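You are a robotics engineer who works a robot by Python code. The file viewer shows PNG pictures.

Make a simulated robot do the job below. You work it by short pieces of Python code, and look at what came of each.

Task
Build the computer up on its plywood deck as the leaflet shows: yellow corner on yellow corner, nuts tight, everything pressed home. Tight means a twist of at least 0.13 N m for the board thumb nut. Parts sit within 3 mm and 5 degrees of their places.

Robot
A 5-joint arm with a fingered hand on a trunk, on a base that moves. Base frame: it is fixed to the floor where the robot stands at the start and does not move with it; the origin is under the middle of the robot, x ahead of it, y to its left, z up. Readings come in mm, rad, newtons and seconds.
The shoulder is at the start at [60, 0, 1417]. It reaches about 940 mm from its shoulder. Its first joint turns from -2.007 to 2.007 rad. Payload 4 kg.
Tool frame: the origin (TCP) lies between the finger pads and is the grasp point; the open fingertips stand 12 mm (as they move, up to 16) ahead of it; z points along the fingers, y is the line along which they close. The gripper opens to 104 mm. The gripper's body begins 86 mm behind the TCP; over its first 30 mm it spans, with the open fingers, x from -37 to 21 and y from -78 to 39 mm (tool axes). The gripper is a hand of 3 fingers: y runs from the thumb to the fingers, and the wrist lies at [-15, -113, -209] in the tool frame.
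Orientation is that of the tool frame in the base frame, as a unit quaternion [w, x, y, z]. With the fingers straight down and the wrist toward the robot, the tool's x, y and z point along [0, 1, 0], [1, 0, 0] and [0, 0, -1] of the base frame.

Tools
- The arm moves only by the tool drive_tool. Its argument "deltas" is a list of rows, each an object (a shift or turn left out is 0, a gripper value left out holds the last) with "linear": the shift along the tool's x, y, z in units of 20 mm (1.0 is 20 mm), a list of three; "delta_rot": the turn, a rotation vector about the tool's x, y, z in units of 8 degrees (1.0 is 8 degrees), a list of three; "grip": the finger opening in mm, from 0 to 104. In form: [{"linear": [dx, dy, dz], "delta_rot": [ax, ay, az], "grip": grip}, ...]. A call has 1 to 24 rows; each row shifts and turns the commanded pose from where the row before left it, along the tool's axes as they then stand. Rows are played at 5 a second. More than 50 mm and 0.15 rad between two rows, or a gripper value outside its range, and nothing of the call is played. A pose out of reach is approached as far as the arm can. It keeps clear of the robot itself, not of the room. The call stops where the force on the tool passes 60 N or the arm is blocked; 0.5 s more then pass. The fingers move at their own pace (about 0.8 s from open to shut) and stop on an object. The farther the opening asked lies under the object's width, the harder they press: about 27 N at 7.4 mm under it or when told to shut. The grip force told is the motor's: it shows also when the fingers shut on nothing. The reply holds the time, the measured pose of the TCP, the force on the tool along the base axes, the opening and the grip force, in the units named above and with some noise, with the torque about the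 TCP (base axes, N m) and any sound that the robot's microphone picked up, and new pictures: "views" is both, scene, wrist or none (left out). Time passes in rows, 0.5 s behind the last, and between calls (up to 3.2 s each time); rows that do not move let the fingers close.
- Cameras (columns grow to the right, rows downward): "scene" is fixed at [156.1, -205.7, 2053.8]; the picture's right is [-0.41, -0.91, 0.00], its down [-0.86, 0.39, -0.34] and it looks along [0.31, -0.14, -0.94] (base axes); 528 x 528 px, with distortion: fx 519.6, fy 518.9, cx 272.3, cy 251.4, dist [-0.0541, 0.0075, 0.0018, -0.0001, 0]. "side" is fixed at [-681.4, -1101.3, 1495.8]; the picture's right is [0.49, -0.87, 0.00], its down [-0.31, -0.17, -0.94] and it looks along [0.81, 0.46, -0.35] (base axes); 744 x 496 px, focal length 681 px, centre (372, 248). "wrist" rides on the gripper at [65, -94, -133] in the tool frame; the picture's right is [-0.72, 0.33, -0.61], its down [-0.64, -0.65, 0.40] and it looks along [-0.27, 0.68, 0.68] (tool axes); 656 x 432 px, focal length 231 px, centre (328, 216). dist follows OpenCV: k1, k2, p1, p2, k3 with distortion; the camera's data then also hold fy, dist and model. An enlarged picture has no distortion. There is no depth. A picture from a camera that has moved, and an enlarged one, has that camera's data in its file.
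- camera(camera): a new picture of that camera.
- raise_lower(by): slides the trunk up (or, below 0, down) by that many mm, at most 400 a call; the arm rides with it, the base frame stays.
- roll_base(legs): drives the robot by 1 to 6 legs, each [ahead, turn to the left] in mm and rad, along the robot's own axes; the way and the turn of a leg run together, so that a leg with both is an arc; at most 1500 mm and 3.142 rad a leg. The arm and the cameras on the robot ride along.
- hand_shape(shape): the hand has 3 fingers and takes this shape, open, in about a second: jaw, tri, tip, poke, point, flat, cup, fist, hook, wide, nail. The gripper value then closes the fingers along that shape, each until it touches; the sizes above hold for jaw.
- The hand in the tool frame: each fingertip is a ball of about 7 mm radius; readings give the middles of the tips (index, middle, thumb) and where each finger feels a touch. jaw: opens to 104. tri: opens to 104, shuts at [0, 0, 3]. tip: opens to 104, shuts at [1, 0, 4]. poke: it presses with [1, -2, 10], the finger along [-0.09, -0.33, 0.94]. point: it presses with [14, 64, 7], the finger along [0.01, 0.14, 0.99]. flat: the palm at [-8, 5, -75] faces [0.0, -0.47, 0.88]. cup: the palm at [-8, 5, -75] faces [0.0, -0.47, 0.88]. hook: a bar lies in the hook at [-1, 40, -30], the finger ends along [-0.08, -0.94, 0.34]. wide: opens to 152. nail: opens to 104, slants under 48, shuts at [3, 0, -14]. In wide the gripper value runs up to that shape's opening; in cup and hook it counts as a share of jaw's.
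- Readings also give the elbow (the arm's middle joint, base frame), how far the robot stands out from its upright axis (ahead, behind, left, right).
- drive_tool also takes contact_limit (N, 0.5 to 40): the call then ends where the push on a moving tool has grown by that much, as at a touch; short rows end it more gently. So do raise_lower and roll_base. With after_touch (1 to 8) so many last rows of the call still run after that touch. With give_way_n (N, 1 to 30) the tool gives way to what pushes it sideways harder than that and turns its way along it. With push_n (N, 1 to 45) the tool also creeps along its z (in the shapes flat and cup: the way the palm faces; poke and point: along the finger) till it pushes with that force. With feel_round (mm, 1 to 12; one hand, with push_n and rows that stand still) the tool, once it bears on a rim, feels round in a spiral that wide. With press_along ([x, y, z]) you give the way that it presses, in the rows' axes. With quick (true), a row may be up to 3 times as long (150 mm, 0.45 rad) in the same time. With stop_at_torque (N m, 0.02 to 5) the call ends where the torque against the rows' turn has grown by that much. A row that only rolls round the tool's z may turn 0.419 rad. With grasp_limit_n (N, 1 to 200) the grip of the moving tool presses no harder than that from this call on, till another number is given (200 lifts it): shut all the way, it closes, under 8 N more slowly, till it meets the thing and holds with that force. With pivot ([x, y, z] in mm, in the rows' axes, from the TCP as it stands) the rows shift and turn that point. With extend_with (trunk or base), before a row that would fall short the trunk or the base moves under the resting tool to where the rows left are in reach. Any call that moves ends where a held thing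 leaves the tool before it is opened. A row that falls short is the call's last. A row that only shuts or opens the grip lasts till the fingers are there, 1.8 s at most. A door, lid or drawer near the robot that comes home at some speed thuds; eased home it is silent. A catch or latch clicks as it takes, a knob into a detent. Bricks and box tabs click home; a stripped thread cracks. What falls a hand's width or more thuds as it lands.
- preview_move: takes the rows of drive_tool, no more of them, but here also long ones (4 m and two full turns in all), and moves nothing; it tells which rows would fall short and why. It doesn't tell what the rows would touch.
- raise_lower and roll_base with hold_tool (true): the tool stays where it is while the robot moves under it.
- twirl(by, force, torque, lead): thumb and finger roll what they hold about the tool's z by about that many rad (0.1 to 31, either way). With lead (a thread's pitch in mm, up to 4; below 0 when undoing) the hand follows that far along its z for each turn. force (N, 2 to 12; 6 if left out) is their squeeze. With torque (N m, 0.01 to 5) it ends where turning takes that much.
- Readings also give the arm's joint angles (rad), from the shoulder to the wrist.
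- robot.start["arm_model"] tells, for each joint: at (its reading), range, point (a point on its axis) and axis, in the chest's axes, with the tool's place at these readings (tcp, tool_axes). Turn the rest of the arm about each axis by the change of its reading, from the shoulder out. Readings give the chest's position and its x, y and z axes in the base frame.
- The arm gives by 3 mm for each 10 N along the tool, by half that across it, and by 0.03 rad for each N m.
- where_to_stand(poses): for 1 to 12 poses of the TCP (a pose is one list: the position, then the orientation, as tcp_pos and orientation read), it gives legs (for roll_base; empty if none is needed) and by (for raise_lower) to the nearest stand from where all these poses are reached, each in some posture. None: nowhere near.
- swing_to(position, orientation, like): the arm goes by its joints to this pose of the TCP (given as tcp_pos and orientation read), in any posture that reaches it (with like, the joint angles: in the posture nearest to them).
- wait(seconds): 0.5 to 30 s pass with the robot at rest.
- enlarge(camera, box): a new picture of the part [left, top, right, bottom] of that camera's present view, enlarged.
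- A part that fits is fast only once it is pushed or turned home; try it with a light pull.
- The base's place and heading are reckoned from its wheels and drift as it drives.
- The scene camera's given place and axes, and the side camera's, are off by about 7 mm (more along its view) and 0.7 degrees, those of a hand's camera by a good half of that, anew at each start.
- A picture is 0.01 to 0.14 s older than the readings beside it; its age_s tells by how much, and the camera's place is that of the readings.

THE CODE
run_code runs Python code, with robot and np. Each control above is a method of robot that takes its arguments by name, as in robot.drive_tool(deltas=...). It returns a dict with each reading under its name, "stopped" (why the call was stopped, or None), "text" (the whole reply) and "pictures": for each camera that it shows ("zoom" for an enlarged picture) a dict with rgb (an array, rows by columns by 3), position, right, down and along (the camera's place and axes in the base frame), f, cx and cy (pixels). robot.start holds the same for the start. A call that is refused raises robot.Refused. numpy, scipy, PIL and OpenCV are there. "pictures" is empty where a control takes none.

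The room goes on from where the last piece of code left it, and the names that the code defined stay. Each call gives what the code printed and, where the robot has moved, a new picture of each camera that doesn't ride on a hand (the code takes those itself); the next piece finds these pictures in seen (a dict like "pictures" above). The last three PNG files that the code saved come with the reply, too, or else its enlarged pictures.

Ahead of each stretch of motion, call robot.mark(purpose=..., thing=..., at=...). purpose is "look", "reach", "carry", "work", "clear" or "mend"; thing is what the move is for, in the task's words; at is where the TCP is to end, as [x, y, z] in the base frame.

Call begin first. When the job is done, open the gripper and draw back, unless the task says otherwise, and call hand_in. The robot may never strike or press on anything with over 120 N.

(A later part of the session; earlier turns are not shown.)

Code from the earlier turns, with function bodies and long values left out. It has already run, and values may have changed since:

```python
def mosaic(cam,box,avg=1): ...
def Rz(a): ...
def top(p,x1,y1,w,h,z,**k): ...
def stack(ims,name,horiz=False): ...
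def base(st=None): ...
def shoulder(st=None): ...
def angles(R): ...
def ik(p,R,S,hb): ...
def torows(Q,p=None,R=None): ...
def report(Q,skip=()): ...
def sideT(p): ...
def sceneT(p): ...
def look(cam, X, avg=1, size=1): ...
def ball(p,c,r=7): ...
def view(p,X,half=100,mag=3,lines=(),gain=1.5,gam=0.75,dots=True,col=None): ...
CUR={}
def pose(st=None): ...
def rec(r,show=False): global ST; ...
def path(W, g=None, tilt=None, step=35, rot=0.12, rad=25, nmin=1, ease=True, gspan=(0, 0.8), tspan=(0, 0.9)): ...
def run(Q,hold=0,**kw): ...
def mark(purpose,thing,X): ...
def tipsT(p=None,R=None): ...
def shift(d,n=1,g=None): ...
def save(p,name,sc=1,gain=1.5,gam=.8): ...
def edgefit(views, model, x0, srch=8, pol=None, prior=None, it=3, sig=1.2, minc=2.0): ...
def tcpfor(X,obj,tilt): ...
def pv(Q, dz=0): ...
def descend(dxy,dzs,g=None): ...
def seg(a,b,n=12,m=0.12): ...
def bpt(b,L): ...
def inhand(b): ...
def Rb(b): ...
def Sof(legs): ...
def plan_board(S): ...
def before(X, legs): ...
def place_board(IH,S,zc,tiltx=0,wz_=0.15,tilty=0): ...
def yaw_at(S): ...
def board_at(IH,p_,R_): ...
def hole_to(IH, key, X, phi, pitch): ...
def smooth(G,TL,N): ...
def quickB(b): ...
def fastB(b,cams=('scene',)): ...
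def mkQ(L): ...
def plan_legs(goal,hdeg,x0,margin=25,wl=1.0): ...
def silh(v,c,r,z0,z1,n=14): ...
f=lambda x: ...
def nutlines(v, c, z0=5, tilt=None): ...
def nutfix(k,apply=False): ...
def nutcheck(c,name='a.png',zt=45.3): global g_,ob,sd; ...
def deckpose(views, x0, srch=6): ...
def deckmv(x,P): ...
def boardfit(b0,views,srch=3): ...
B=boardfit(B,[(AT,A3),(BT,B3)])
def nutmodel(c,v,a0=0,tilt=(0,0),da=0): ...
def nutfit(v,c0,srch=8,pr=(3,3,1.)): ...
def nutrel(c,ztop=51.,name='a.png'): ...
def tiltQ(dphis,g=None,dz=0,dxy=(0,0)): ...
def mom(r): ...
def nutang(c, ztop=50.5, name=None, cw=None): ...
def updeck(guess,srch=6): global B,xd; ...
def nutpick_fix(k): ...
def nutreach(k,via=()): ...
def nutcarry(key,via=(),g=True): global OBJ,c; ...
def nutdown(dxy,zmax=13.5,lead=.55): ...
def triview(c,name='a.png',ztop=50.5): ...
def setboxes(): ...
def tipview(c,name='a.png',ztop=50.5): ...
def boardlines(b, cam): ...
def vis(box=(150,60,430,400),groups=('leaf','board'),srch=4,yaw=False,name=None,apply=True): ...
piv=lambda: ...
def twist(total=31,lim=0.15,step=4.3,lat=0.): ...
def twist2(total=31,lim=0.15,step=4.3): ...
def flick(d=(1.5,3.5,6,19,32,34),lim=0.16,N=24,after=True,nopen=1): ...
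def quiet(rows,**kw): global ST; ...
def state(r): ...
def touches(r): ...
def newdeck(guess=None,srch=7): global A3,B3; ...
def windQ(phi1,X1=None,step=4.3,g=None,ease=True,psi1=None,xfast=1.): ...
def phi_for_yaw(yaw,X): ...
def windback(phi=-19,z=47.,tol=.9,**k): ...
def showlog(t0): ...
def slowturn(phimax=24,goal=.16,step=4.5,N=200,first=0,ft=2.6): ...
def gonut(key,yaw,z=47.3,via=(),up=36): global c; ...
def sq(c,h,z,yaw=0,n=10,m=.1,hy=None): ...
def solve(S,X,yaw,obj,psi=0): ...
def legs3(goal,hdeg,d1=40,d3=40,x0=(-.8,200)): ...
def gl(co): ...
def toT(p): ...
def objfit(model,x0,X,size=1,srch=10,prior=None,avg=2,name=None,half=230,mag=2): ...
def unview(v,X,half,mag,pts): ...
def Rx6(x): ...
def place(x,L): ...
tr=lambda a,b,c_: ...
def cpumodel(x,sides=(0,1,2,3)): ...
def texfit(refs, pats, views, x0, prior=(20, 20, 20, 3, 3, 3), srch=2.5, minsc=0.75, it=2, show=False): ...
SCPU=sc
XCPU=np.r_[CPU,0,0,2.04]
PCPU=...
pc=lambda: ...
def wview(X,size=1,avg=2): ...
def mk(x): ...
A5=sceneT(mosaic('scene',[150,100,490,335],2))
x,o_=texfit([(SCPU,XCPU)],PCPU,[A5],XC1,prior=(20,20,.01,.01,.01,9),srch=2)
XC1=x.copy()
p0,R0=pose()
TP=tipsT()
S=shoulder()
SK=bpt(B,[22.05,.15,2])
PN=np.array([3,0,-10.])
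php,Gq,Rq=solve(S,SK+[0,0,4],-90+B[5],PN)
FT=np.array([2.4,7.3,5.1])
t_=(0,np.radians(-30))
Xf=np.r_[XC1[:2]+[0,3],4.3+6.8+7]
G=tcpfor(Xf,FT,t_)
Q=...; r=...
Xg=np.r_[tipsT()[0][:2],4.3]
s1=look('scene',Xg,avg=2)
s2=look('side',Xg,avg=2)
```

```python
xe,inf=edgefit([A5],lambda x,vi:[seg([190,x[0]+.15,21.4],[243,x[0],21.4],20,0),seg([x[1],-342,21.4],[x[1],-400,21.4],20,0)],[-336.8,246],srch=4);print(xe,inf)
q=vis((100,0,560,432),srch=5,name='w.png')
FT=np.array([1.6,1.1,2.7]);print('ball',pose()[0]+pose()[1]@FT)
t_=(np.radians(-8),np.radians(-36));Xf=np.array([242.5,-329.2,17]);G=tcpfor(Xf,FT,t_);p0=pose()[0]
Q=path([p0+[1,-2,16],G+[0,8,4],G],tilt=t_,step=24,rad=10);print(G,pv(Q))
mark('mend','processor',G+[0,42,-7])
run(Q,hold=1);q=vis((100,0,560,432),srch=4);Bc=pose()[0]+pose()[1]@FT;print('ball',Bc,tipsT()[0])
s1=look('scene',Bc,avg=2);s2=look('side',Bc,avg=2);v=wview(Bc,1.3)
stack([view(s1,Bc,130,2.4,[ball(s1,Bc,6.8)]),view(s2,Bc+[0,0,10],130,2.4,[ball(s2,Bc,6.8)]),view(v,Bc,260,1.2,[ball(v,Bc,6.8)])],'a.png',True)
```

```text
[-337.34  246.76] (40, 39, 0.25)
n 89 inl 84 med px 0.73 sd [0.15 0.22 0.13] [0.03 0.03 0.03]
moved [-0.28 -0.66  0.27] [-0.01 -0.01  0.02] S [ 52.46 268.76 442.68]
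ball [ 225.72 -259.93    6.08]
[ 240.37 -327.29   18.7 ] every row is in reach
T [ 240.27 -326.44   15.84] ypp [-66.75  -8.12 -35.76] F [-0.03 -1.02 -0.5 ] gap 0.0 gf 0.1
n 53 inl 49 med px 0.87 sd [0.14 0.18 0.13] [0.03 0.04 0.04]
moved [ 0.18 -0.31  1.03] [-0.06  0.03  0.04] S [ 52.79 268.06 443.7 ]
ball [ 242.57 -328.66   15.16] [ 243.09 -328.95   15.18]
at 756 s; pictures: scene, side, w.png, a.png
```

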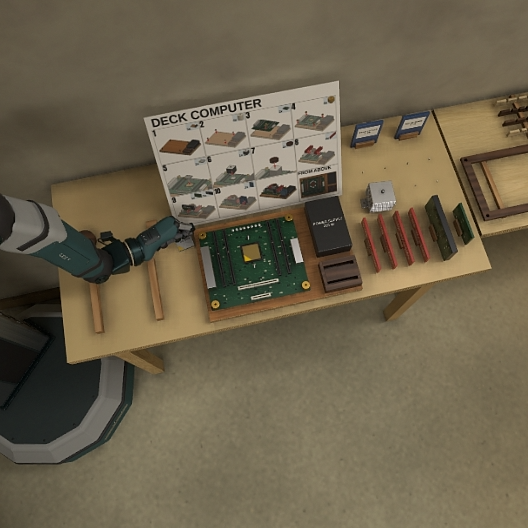

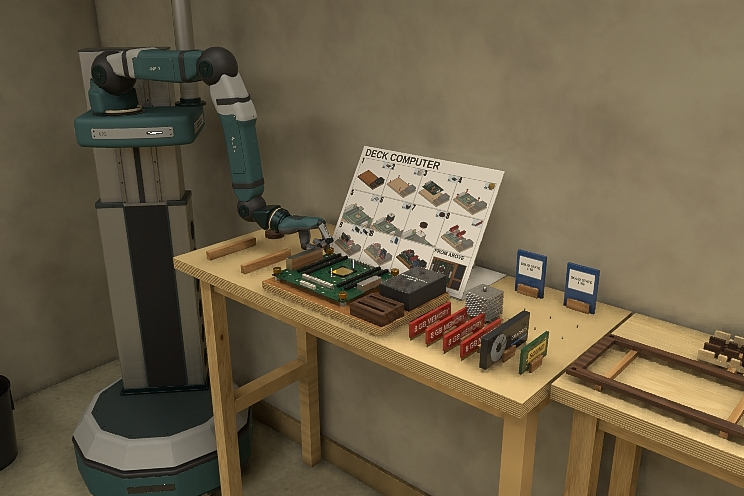

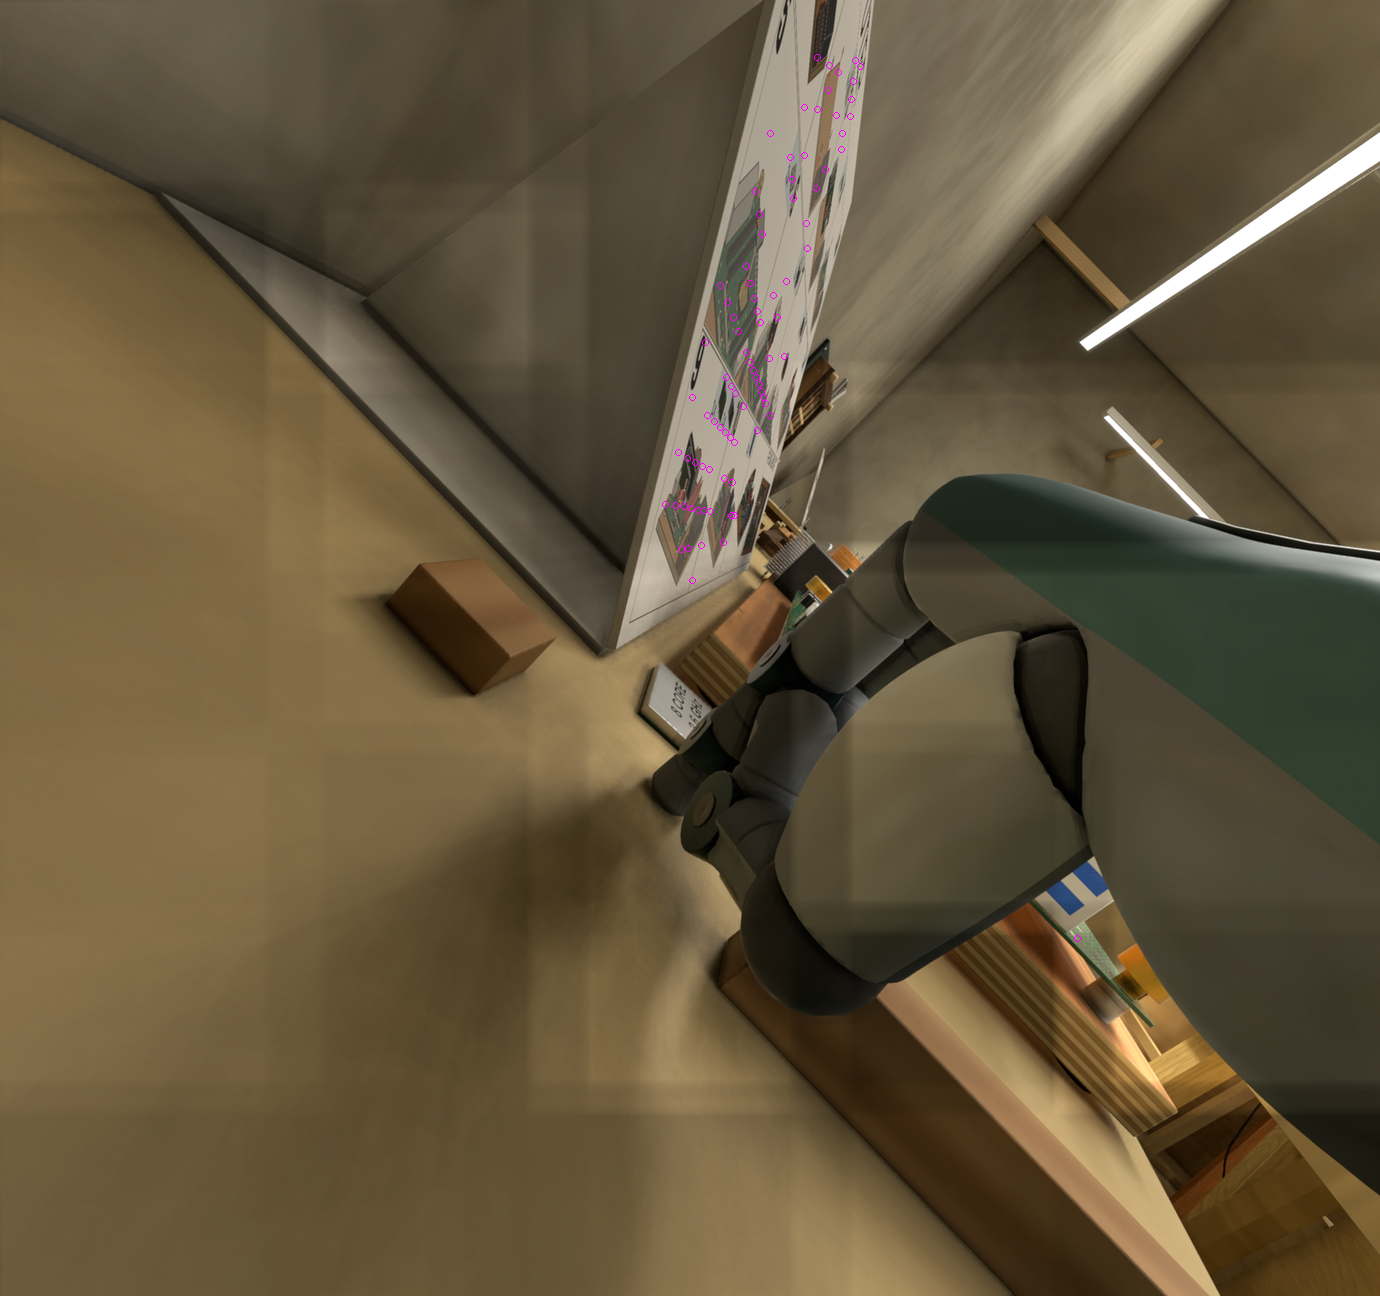

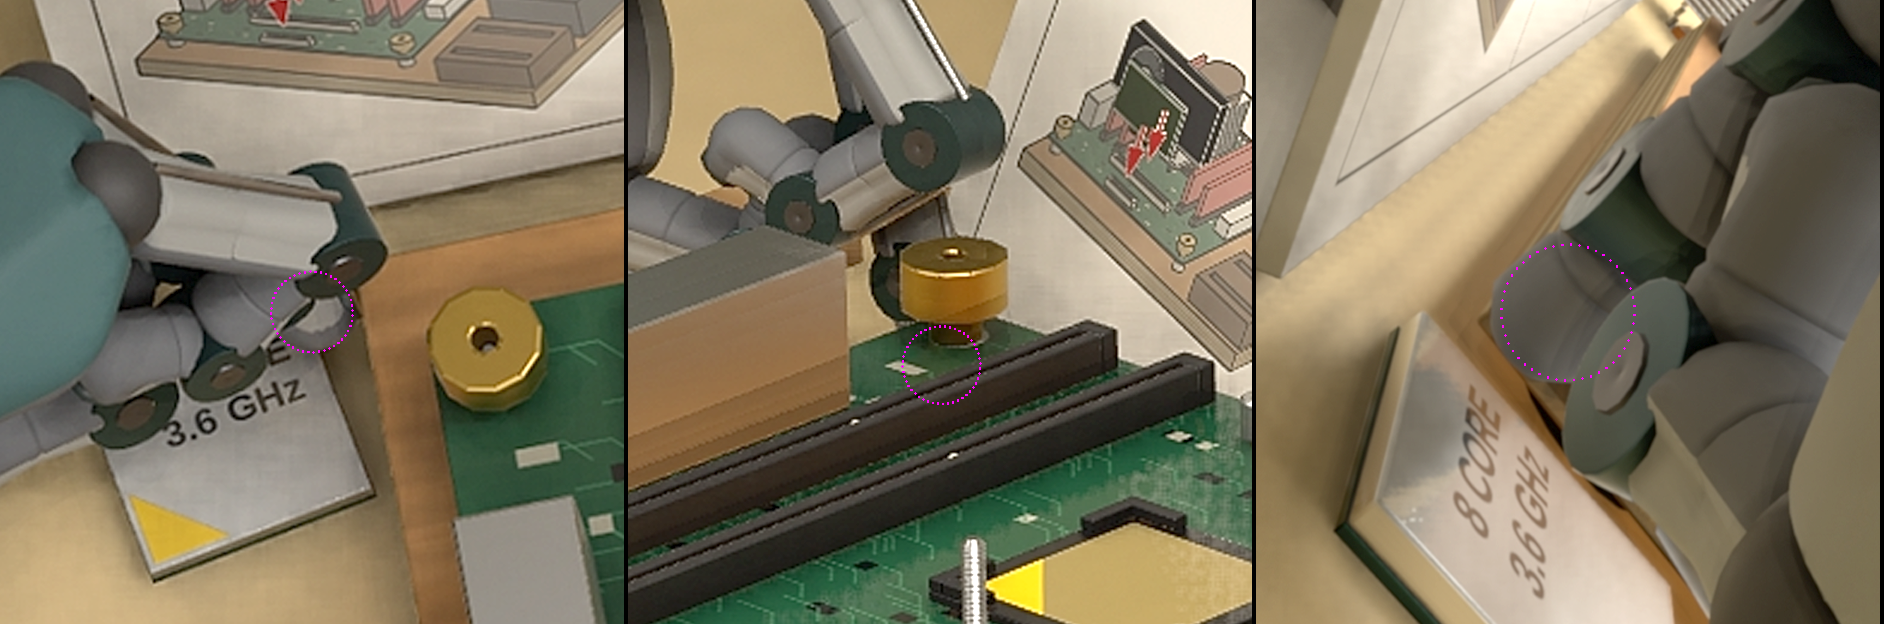

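```python
r=run(descend([.3,-1.3],[2.5,5,7,8.5]),contact_limit=2.2)
p0,R0=pose();Bc=p0+R0@FT;T_=touches(r);print('ball',Bc,tipsT()[0],'touch',None if not T_ or T_[0] is None else p0+R0@np.array(T_[0]))
if r['stopped']:
    Q=[shift([-1*k/42,k,0],1)[0] for k in (1.5,5,11,18,26,33,38.5,41)]
    r=run(Q,hold=1,push_n=2)
    print(tipsT()[0])
Xg=np.r_[tipsT()[0][:2],4.3];s1=look('scene',Xg,avg=2);s2=look('side',Xg,avg=2)
stack([top(s1,Xg[0]+45,Xg[1]+65,130,110,4.3,s=7,grid=10),view(s2,Xg+[0,0,10],190,2)],'a.png',True)
```

```text
T [ 241.21 -329.33   13.87] ypp [-66.74  -8.14 -35.93] F [-0.59 -0.71  1.7 ] gap 0.0 gf 0.0 touch: [[2.3, -4.8, 5.5], -, -] stopped in row 4: the force on the tool changed by as much as was asked; the commanded pose now lies on the row's line, as far along as the tool got
ball [ 243.33 -331.24   12.16] [ 243.99 -330.87   10.73] touch [ 242.38 -328.28    6.38]
T [ 239.74 -290.77    9.02] ypp [-65.87  -8.09 -36.05] F [ 0.3  -0.56  3.  ] gap 0.0 gf 0.0 touch: [[3.0, -3.3, 7.0], -, -]
[ 242.55 -292.28    5.89]
at 759 s; pictures: scene, side, a.png
```

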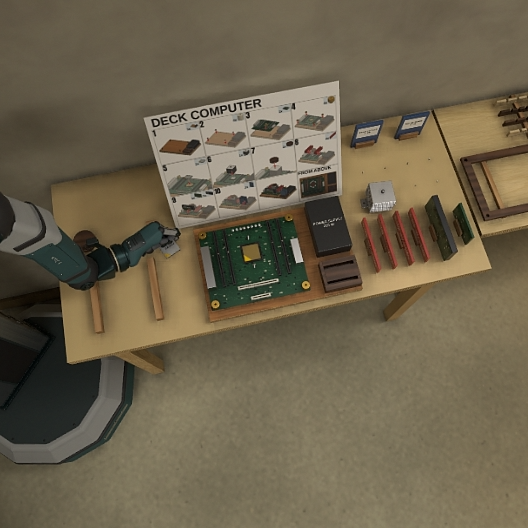

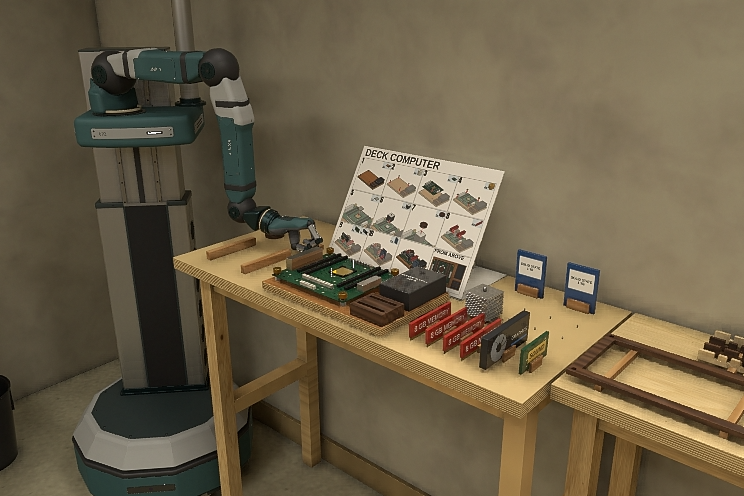

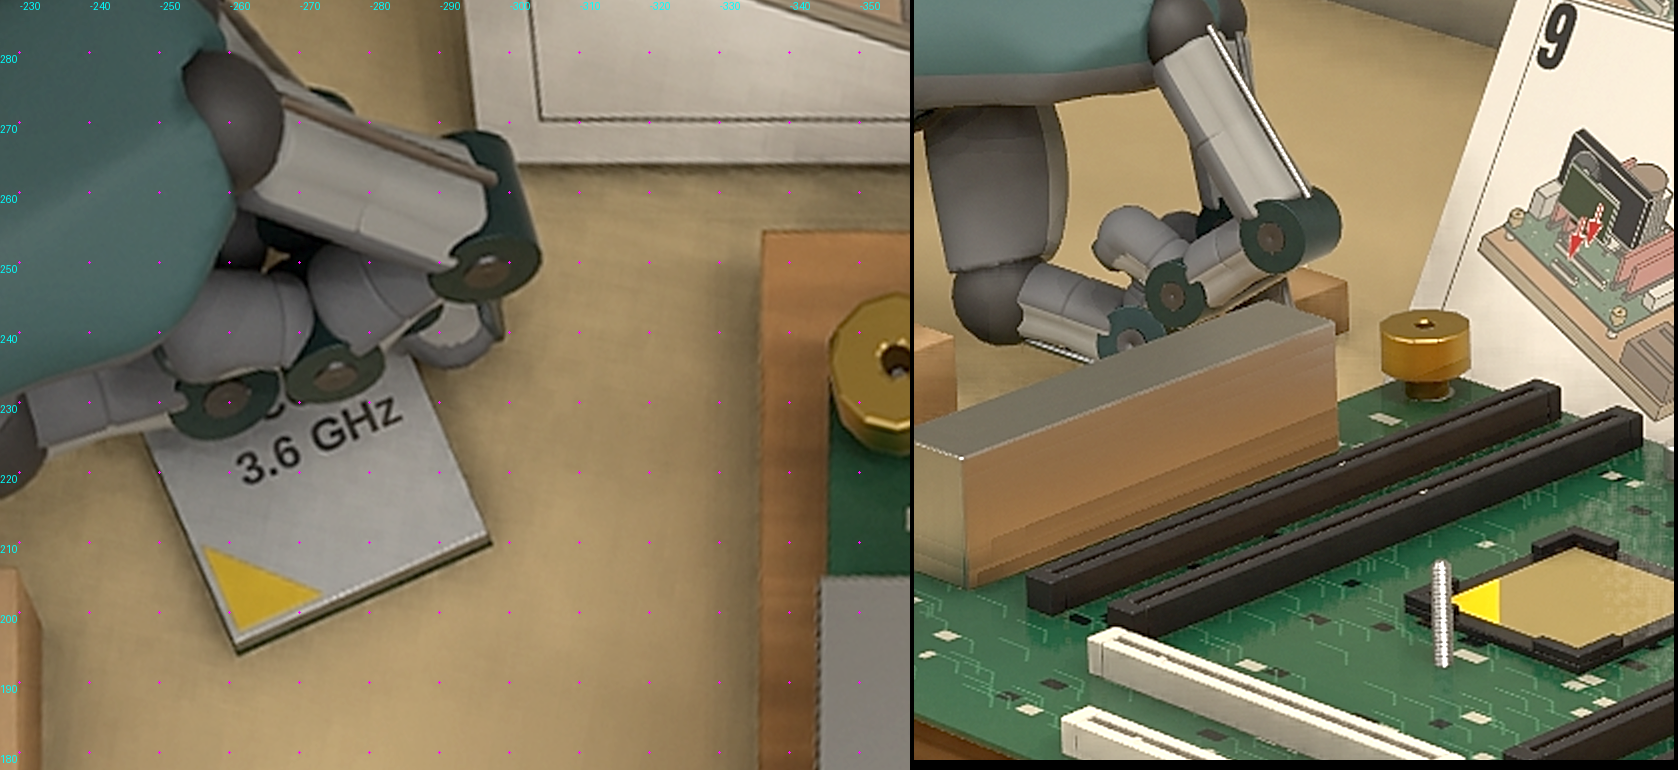

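```python
x,o_=texfit([(SCPU,XCPU)],PCPU,[s1],np.r_[222.5,-271,4.3,0,0,41],prior=(20,20,.01,.01,.01,9),srch=3);XC1=x.copy()
q=vis((100,0,560,432),srch=4)
n_=Rx6(XC1)[:,0];l_=Rx6(XC1)[:,1];Xs=XC1[:3]-28.5*n_+15.5*l_;Xs[2]=10.8
t_=(0,np.radians(-15));G=tcpfor(Xs,FT,t_);p0=pose()[0]
Q=path([p0+[0,-1.5,16],G+[0,0,13],G],tilt=t_,step=24,rad=9,tspan=(.1,.7));print(Xs,G,pv(Q))
mark('mend','processor',G+20*n_)
run(Q,hold=1);q=vis((100,0,560,432),srch=4);Bc=pose()[0]+pose()[1]@FT;print('ball',Bc,tipsT()[0])
d_=Xs-Bc;dirp=Rz(np.radians(6))@n_
Q=[shift(d_*min(1,k/6)+dirp*k,1)[0] for k in (3,7,11,15,18,19.5)]
r=run(Q,hold=1);print(tipsT()[0])
Xg=np.r_[XC1[:2],4.3];s1=look('scene',Xg,avg=2);v=wview(Xg+[10,0,0],1.5)
stack([top(s1,Xg[0]+55,Xg[1]+60,130,110,4.3,s=7,grid=10),view(v,Xg+[10,0,0],300,1.3)],'a.png',True)
```

```text
tex [ 221.52 -271.17    4.3     0.      0.     40.39] n 5 px 0.06 sd [0.11 0.09 0.01 0.01 0.01 0.74]
n 39 inl 38 med px 0.88 sd [0.22 0.27 0.18] [0.04 0.04 0.05]
moved [-0.31  0.93 -1.02] [ 0.12 -0.01 -0.06] S [ 52.34 269.49 442.69]
[ 189.22 -268.12   10.8 ] [ 187.27 -266.74   13.12] every row is in reach
T [ 187.42 -266.32   11.4 ] ypp [-77.18  -0.24 -14.6 ] F [-0.59 -0.1   0.6 ] gap 0.0 gf 0.1
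n 114 inl 112 med px 0.64 sd [0.12 0.16 0.1 ] [0.02 0.03 0.02]
moved [-0.19 -0.48  0.39] [-0.04 -0.06 -0.01] S [ 52.16 268.35 443.07]
ball [ 189.16 -268.15    9.44] [ 189.9  -267.35    8.24]
T [ 204.28 -258.99   14.75] ypp [-75.43  -0.1  -14.77] F [ 0.16 -0.38  1.  ] gap 0.0 gf 0.1 touch: [[4.9, -0.9, 9.3], -, -]
[ 206.68 -259.92   12.56]
at 763 s; pictures: scene, side, a.png
```

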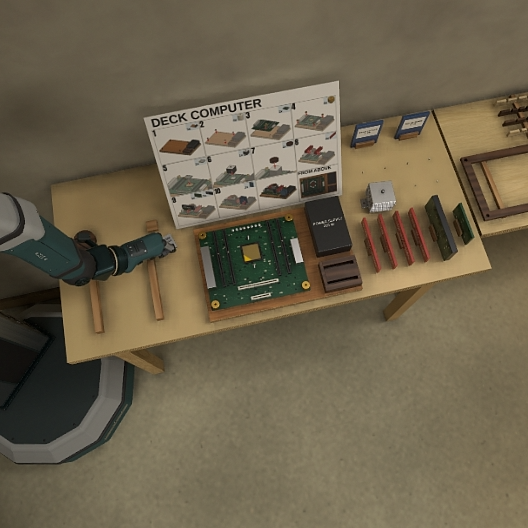

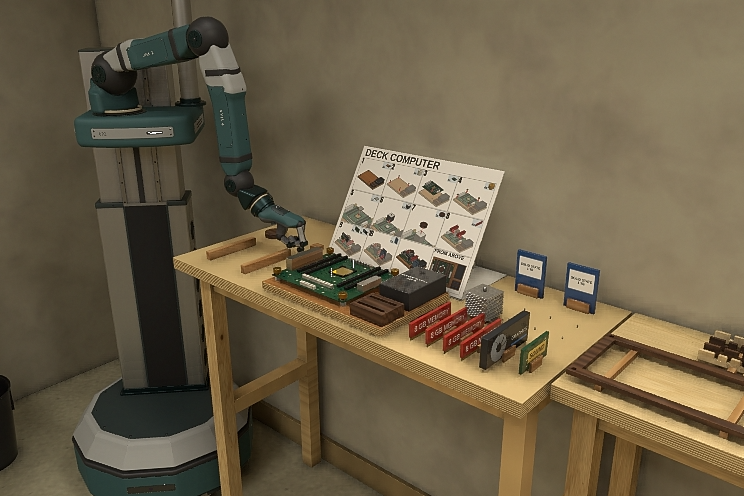

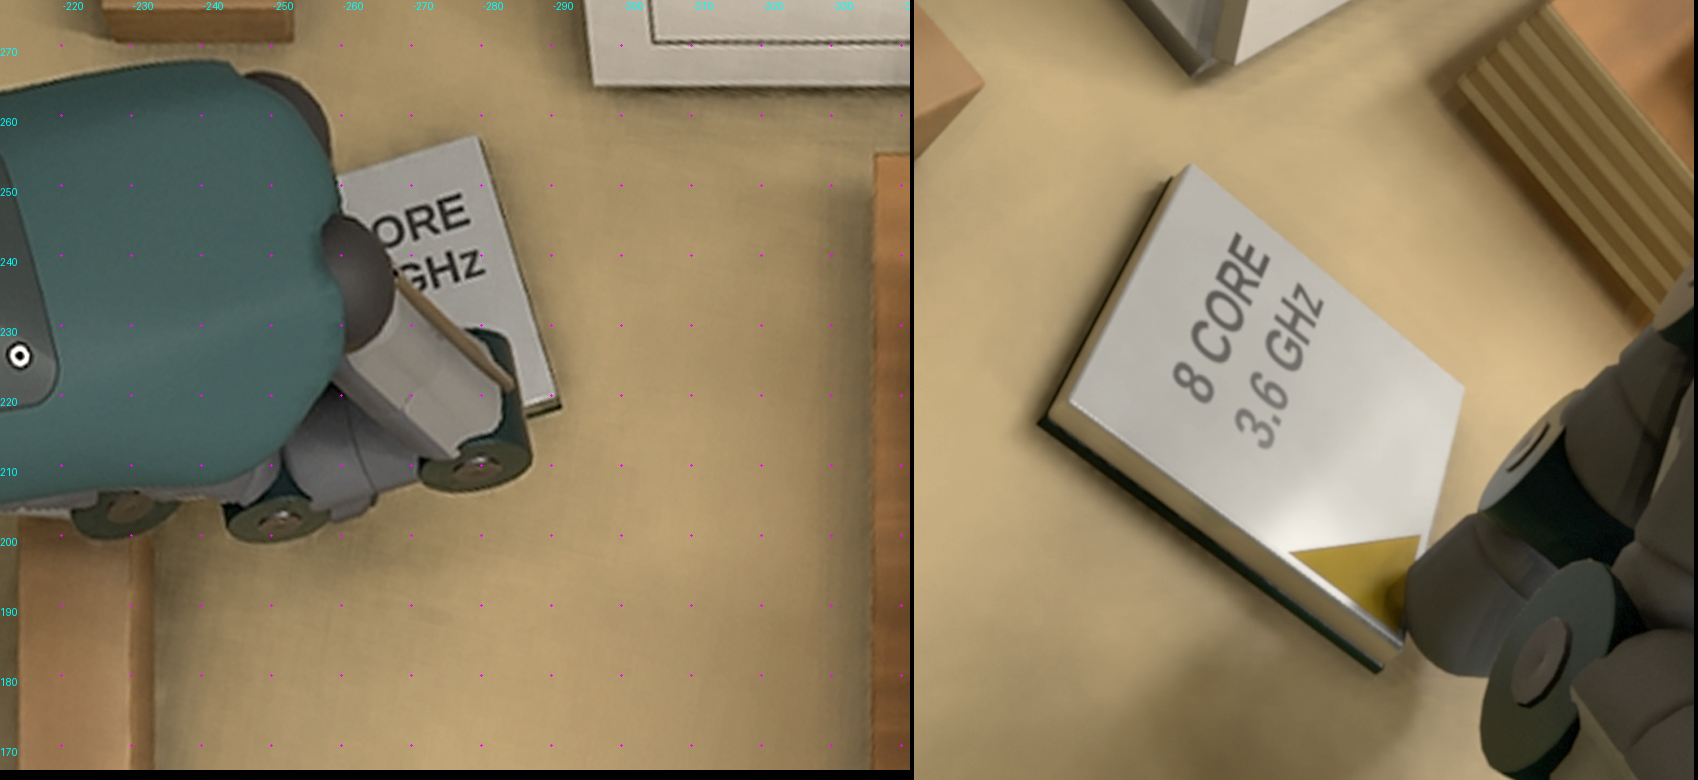

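```python
x,o_=texfit([(SCPU,XCPU)],PCPU,[s1,v],np.r_[232,-266,4.3,0,0,30],prior=(20,20,.3,.3,.3,9),srch=3);XC1=x.copy()
Bc=pose()[0]+pose()[1]@FT;print('ball in cpu',Rx6(XC1).T@(Bc-XC1[:3]),Bc)
dirp=Rz(np.radians(14))@Rx6(XC1)[:,0]
Q=[shift(dirp*k+[0,0,-dz],1)[0] for k,dz in ((1,2.2),(4,2.8),(7,2.8),(9,2.8))]
r=run(Q,hold=1);print(tipsT()[0])
Xg=np.r_[XC1[:2]+[7,2],4.3];s1=look('scene',Xg,avg=2);v=wview(Xg,1.5)
x,o_=texfit([(SCPU,XCPU)],PCPU,[s1,v],np.r_[Xg,0,0,20],prior=(20,20,.3,.3,.3,9),srch=4);XC1=x.copy()
stack([top(s1,Xg[0]+55,Xg[1]+60,130,110,4.3,s=7,grid=10),view(v,Xg,300,1.3,cpumodel(x),col=0)],'a.png',True)
```

```text
tex [ 232.83 -266.28    4.3     0.     -0.     29.94] n 4 px 0.02 sd [0.22 0.21 0.3  0.3  0.3  2.06]
ball in cpu [-23.62  13.56   8.12] [ 206.26 -260.29   12.42]
T [ 210.71 -253.29   12.06] ypp [-74.63  -0.1  -14.77] F [-2.56 -1.04  3.6 ] gap 0.0 gf 0.0 touch: [[5.7, -0.1, 7.7], -, -]
[ 213.13 -254.19    9.87]
tex [ 238.83 -262.67    4.54   -0.12   -0.     29.83] n 13 px 0.23 sd [0.02 0.1  0.07 0.25 0.28 0.34]
at 764 s; pictures: scene, side, a.png
```

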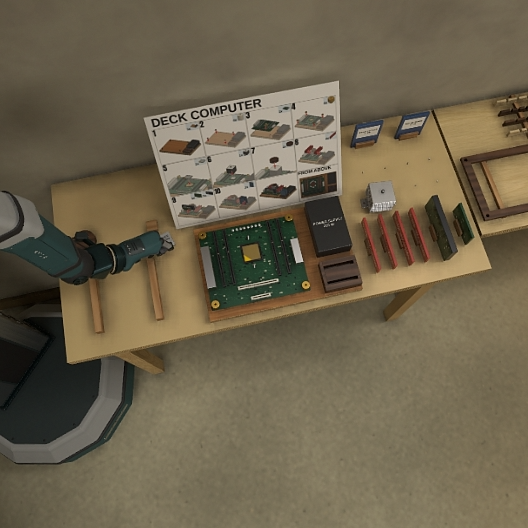

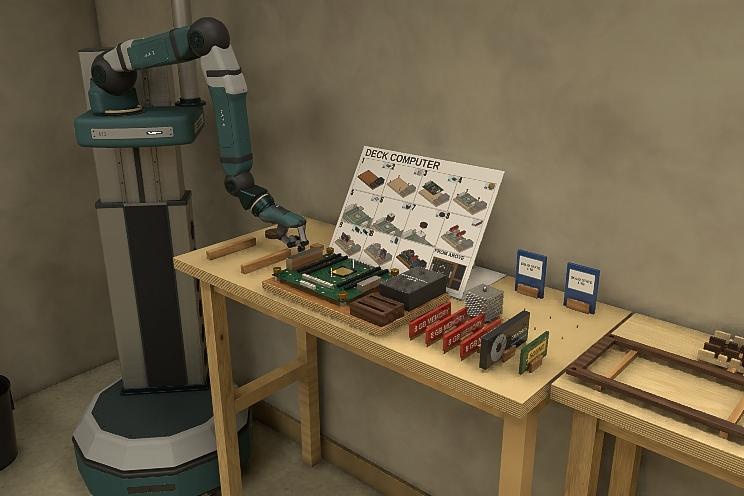

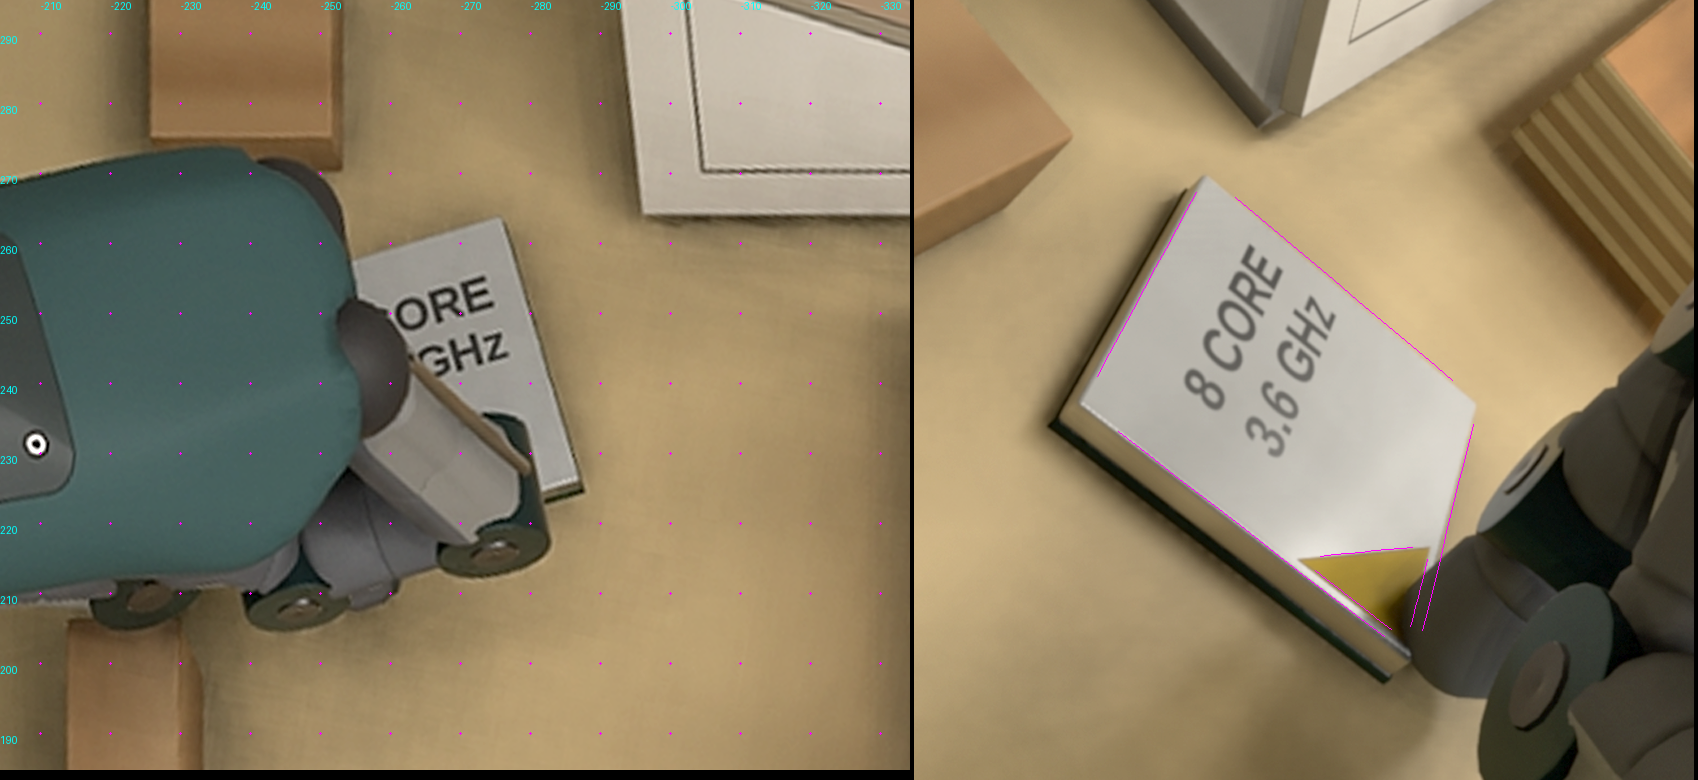

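```python
S=shoulder();yawc=np.degrees(XC1[5]/100)
ph,Gp,Rp=solve(S,[XC1[0],XC1[1],4],-90+yawc,PN);print(np.degrees(ph),Gp)
G=np.r_[Gp[:2],58];p0=pose()[0]
mark('mend','processor',np.r_[Gp[:2],0])
Q=path([p0+[-1,0,22],G],tilt=(ph,0),step=30,rad=12,tspan=(.15,1));print(pv(Q));run(Q)
r=rec(robot.hand_shape(shape='nail'));print(r['fingertips'])
r=run(shift([0,0,-28],4,g=48),hold=2);print(r['fingertips'])
q=vis((100,0,560,432),srch=4)
p0,R0=pose();TP=tipsT();s2=look('side',p0+[0,0,20],avg=2,size=1.2);v=wview(p0,2)
stack([view(s2,p0+[0,0,20],200,2.2,[ball(s2,TP[i],7) for i in (0,2)]),view(v,p0,440,1,[ball(v,TP[i],7) for i in (0,2)])],'a.png',True)
```

```text
0.2988564844681485 [ 236.02 -263.53   -6.02]
every row is in reach
T [ 237.31 -263.31   57.3 ] ypp [-72.75   0.24   0.12] F [ 0.08  0.12 -0.7 ] gap 0.0 gf 0.0
T [ 236.24 -263.68   57.3 ] ypp [-72.87   0.24   0.12] F [-0.18 -0.13  0.  ] gap 95.3 gf 0.0
[[-0.4, 56.0, 3.1], [-9.0, -4.2, -47.3], [0.7, -55.9, 2.7]]
T [ 237.22 -263.03   28.89] ypp [-72.75   0.24   0.18] F [-1.2 -0.1  0.3] gap 51.6 gf 1.3 mean force: [0.22, 0.08, 0.07]
[[0.7, 31.7, -10.2], [-9.0, -4.2, -47.3], [0.2, -33.4, -12.7]]
n 105 inl 104 med px 0.55 sd [0.09 0.11 0.08] [0.01 0.03 0.02]
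moved [ 0.28 -0.03 -1.16] [ 0.02 -0.11 -0.06] S [ 52.59 268.5  441.92]
at 768 s; pictures: scene, side, a.png
```

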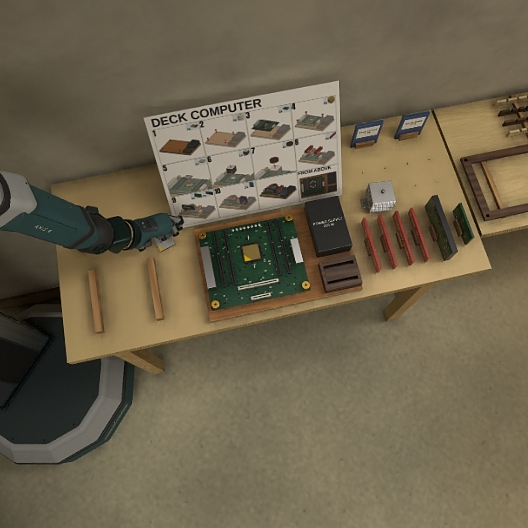

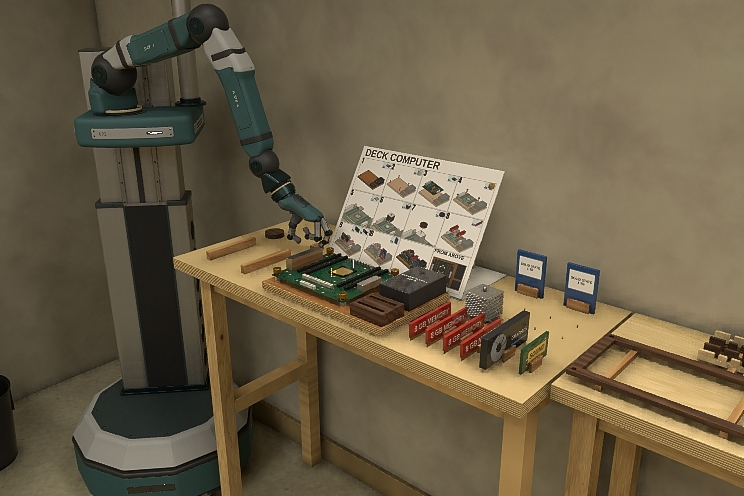

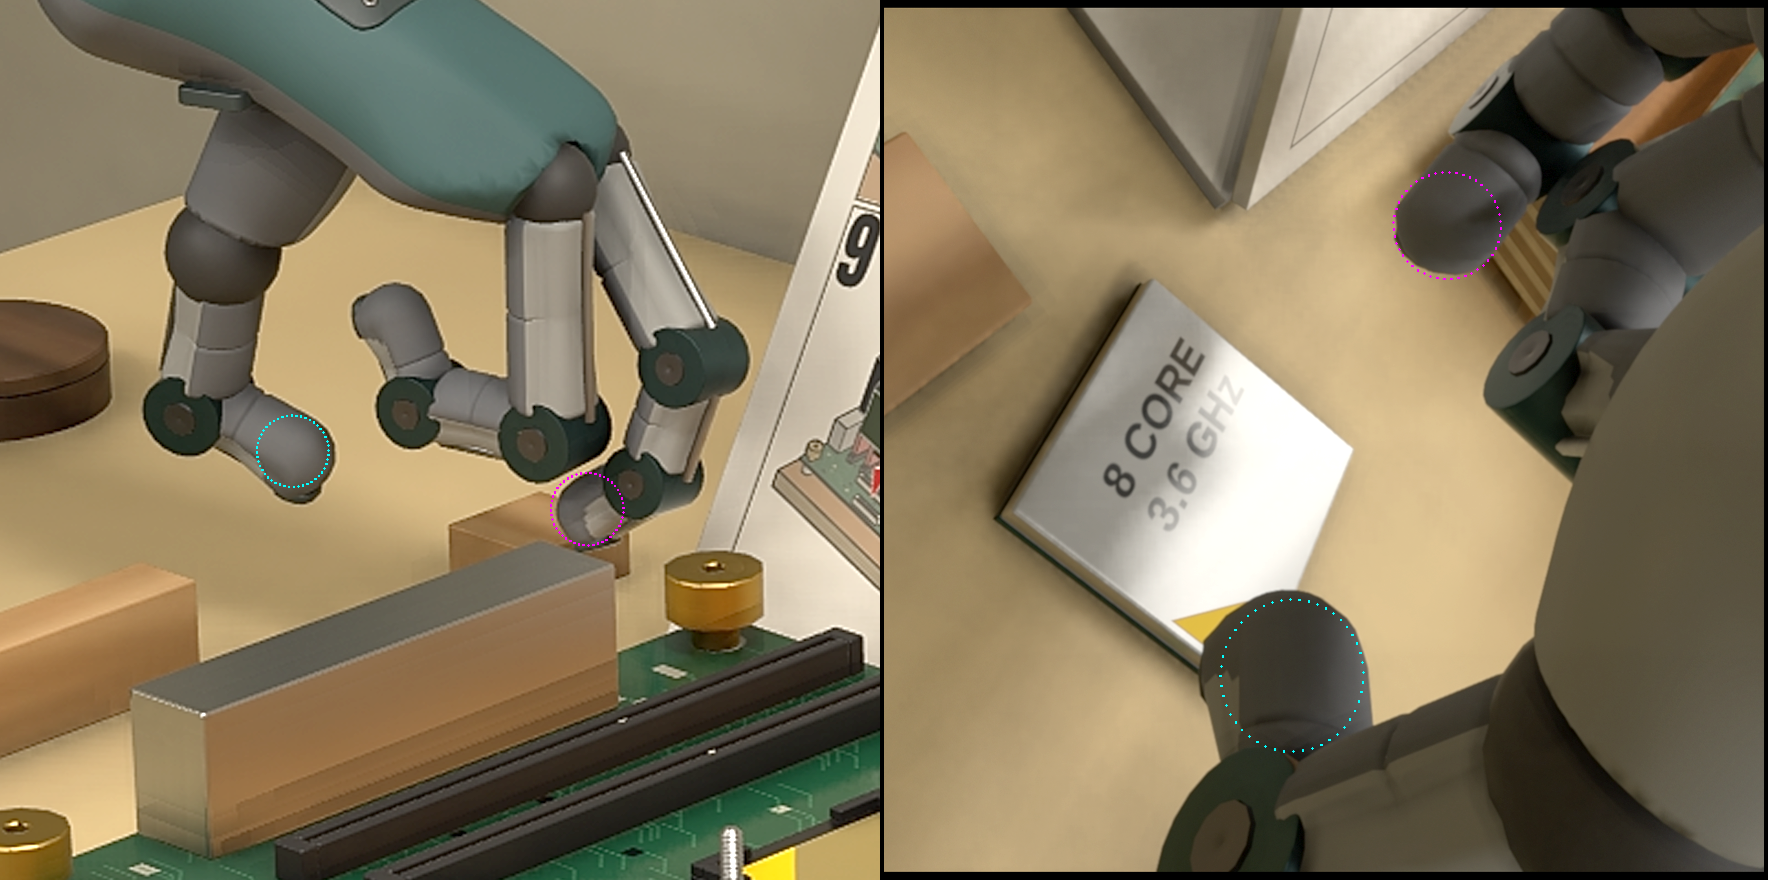

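```python
s1=look('scene',XC1[:3],avg=2);v=wview(XC1[:3],1.5)
x,o_=texfit([(SCPU,XCPU)],PCPU,[s1,v],XC1,prior=(20,20,.3,.3,.3,9),srch=3);XC1=x.copy()
PN=np.array([.45,-.85,-1.5]);pn=lambda:pose()[0]+pose()[1]@PN
d_=np.r_[XC1[:2],4]-pn();print(d_,np.degrees(angles(pose()[1])[0])+90-np.degrees(XC1[5]/100))
run(shift(d_*[1,1,.5],1)+shift(d_*[1,1,.88],1)+shift(d_,1),hold=1)
v=wview(XC1[:3],1.6);x,o_=texfit([(SCPU,XCPU)],PCPU,[v],XC1,prior=(20,20,.7,.3,.3,2),srch=3);p0,R0=pose();print('cpu in tool',R0.T@(x[:3]-p0),ST['fingertips'],ST['finger_gap'])
TP=tipsT();view(v,XC1[:3],340,1.3,cpumodel(x)+[ball(v,TP[0],6.8),ball(v,TP[2],8)],col=0).save('a.png')
```

```text
tex [ 239.63 -262.18    4.7     0.02    0.36   29.1 ] n 11 px 0.38 sd [0.04 0.07 0.12 0.29 0.41 0.37]
[  1.96  -0.05 -25.24] 0.5789119460542551
T [ 239.86 -262.64    2.19] ypp [-72.66   0.34   0.18] F [-0.84  0.16 -0.1 ] gap 47.8 gf 0.0
tex [ 239.78 -261.54    4.52    0.05   -0.09   27.88] n 9 px 0.31 sd [0.09 0.28 0.33 0.27 0.44 0.31]
cpu in tool [ 0.27 -1.08 -2.33] [[0.8, 31.2, -14.5], [-9.0, -4.2, -47.3], [1.3, -31.7, -14.1]] 47.8
at 769 s; pictures: scene, side, a.png
```

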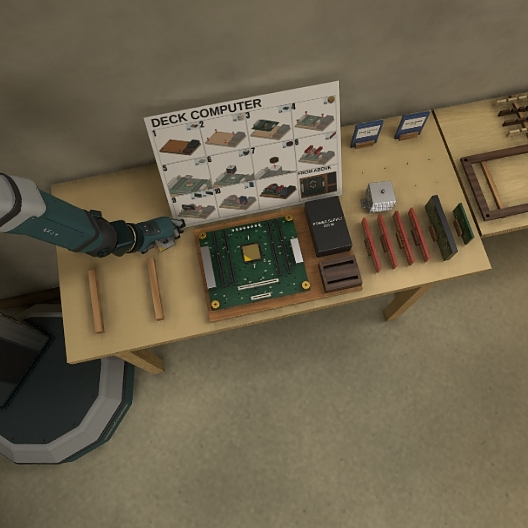

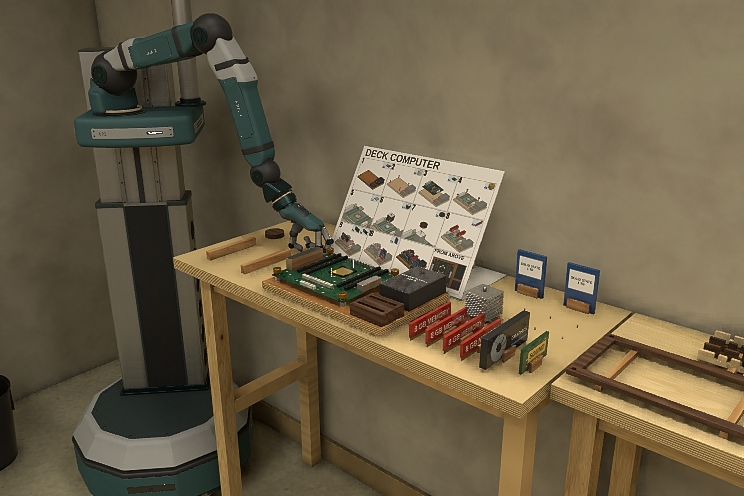

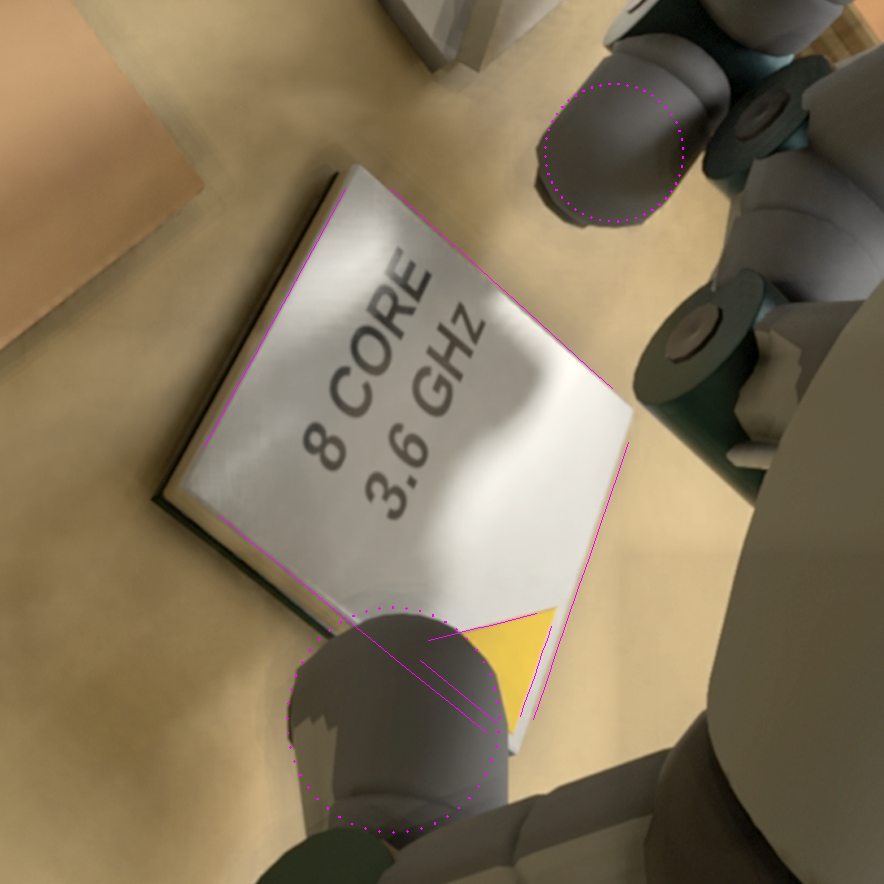

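```python
r=rec(robot.drive_tool(deltas=torows(shift([0,0,-3.5],1))+[{}]*5,push_n=3));print(r['fingertips'])
F_=np.array(r.get('mean force',r['force']));T_=touches(r)
if T_ and T_[0] is not None and T_[2] is not None:
    r=rec(robot.drive_tool(deltas=[{'grip':0.},{},{}],push_n=3,grasp_limit_n=5));print(r['fingertips'])
v=wview(XC1[:3],1.6);x,o_=texfit([(SCPU,XCPU)],PCPU,[v],XC1,prior=(20,20,1.5,3,3,5),srch=3);p0,R0=pose();print('cpu in tool',R0.T@(x[:3]-p0),ST['fingertips'],ST['finger_gap'])
TP=tipsT();view(v,XC1[:3],340,1.3,cpumodel(x)+[ball(v,TP[0],6.8),ball(v,TP[2],8)],col=0).save('a.png')
```

```text
T [ 239.93 -262.87   -6.77] ypp [-72.66   0.34   0.24] F [0.39 0.67 3.5 ] gap 47.8 gf 0.1 mean force: [0.09, 0.11, 0.39] touch: [[3.6, 28.0, -5.7], -, [-3.0, -27.4, -5.1]]
[[0.8, 31.2, -14.5], [-9.0, -4.2, -47.3], [1.3, -31.7, -14.1]]
T [ 239.92 -262.84   -7.21] ypp [-72.66   0.34   0.18] F [0.1  0.62 2.2 ] gap 35.6 gf 5.1 mean force: [0.2, -0.18, 2.08] touch: [[1.0, 18.4, -11.0], -, [0.2, -21.1, -9.6]]
[[2.5, 24.1, -14.8], [-8.9, -3.5, -51.0], [1.6, -27.4, -15.2]]
tex [ 239.96 -261.19    4.44    0.21   -2.03   29.07] n 8 px 0.2 sd [0.11 0.32 0.35 0.52 0.53 0.32]
cpu in tool [  0.6   -1.6  -11.64] [[2.5, 24.1, -14.8], [-8.9, -3.5, -51.0], [1.6, -27.4, -15.2]] 35.6
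at 772 s; pictures: scene, side, a.png
```

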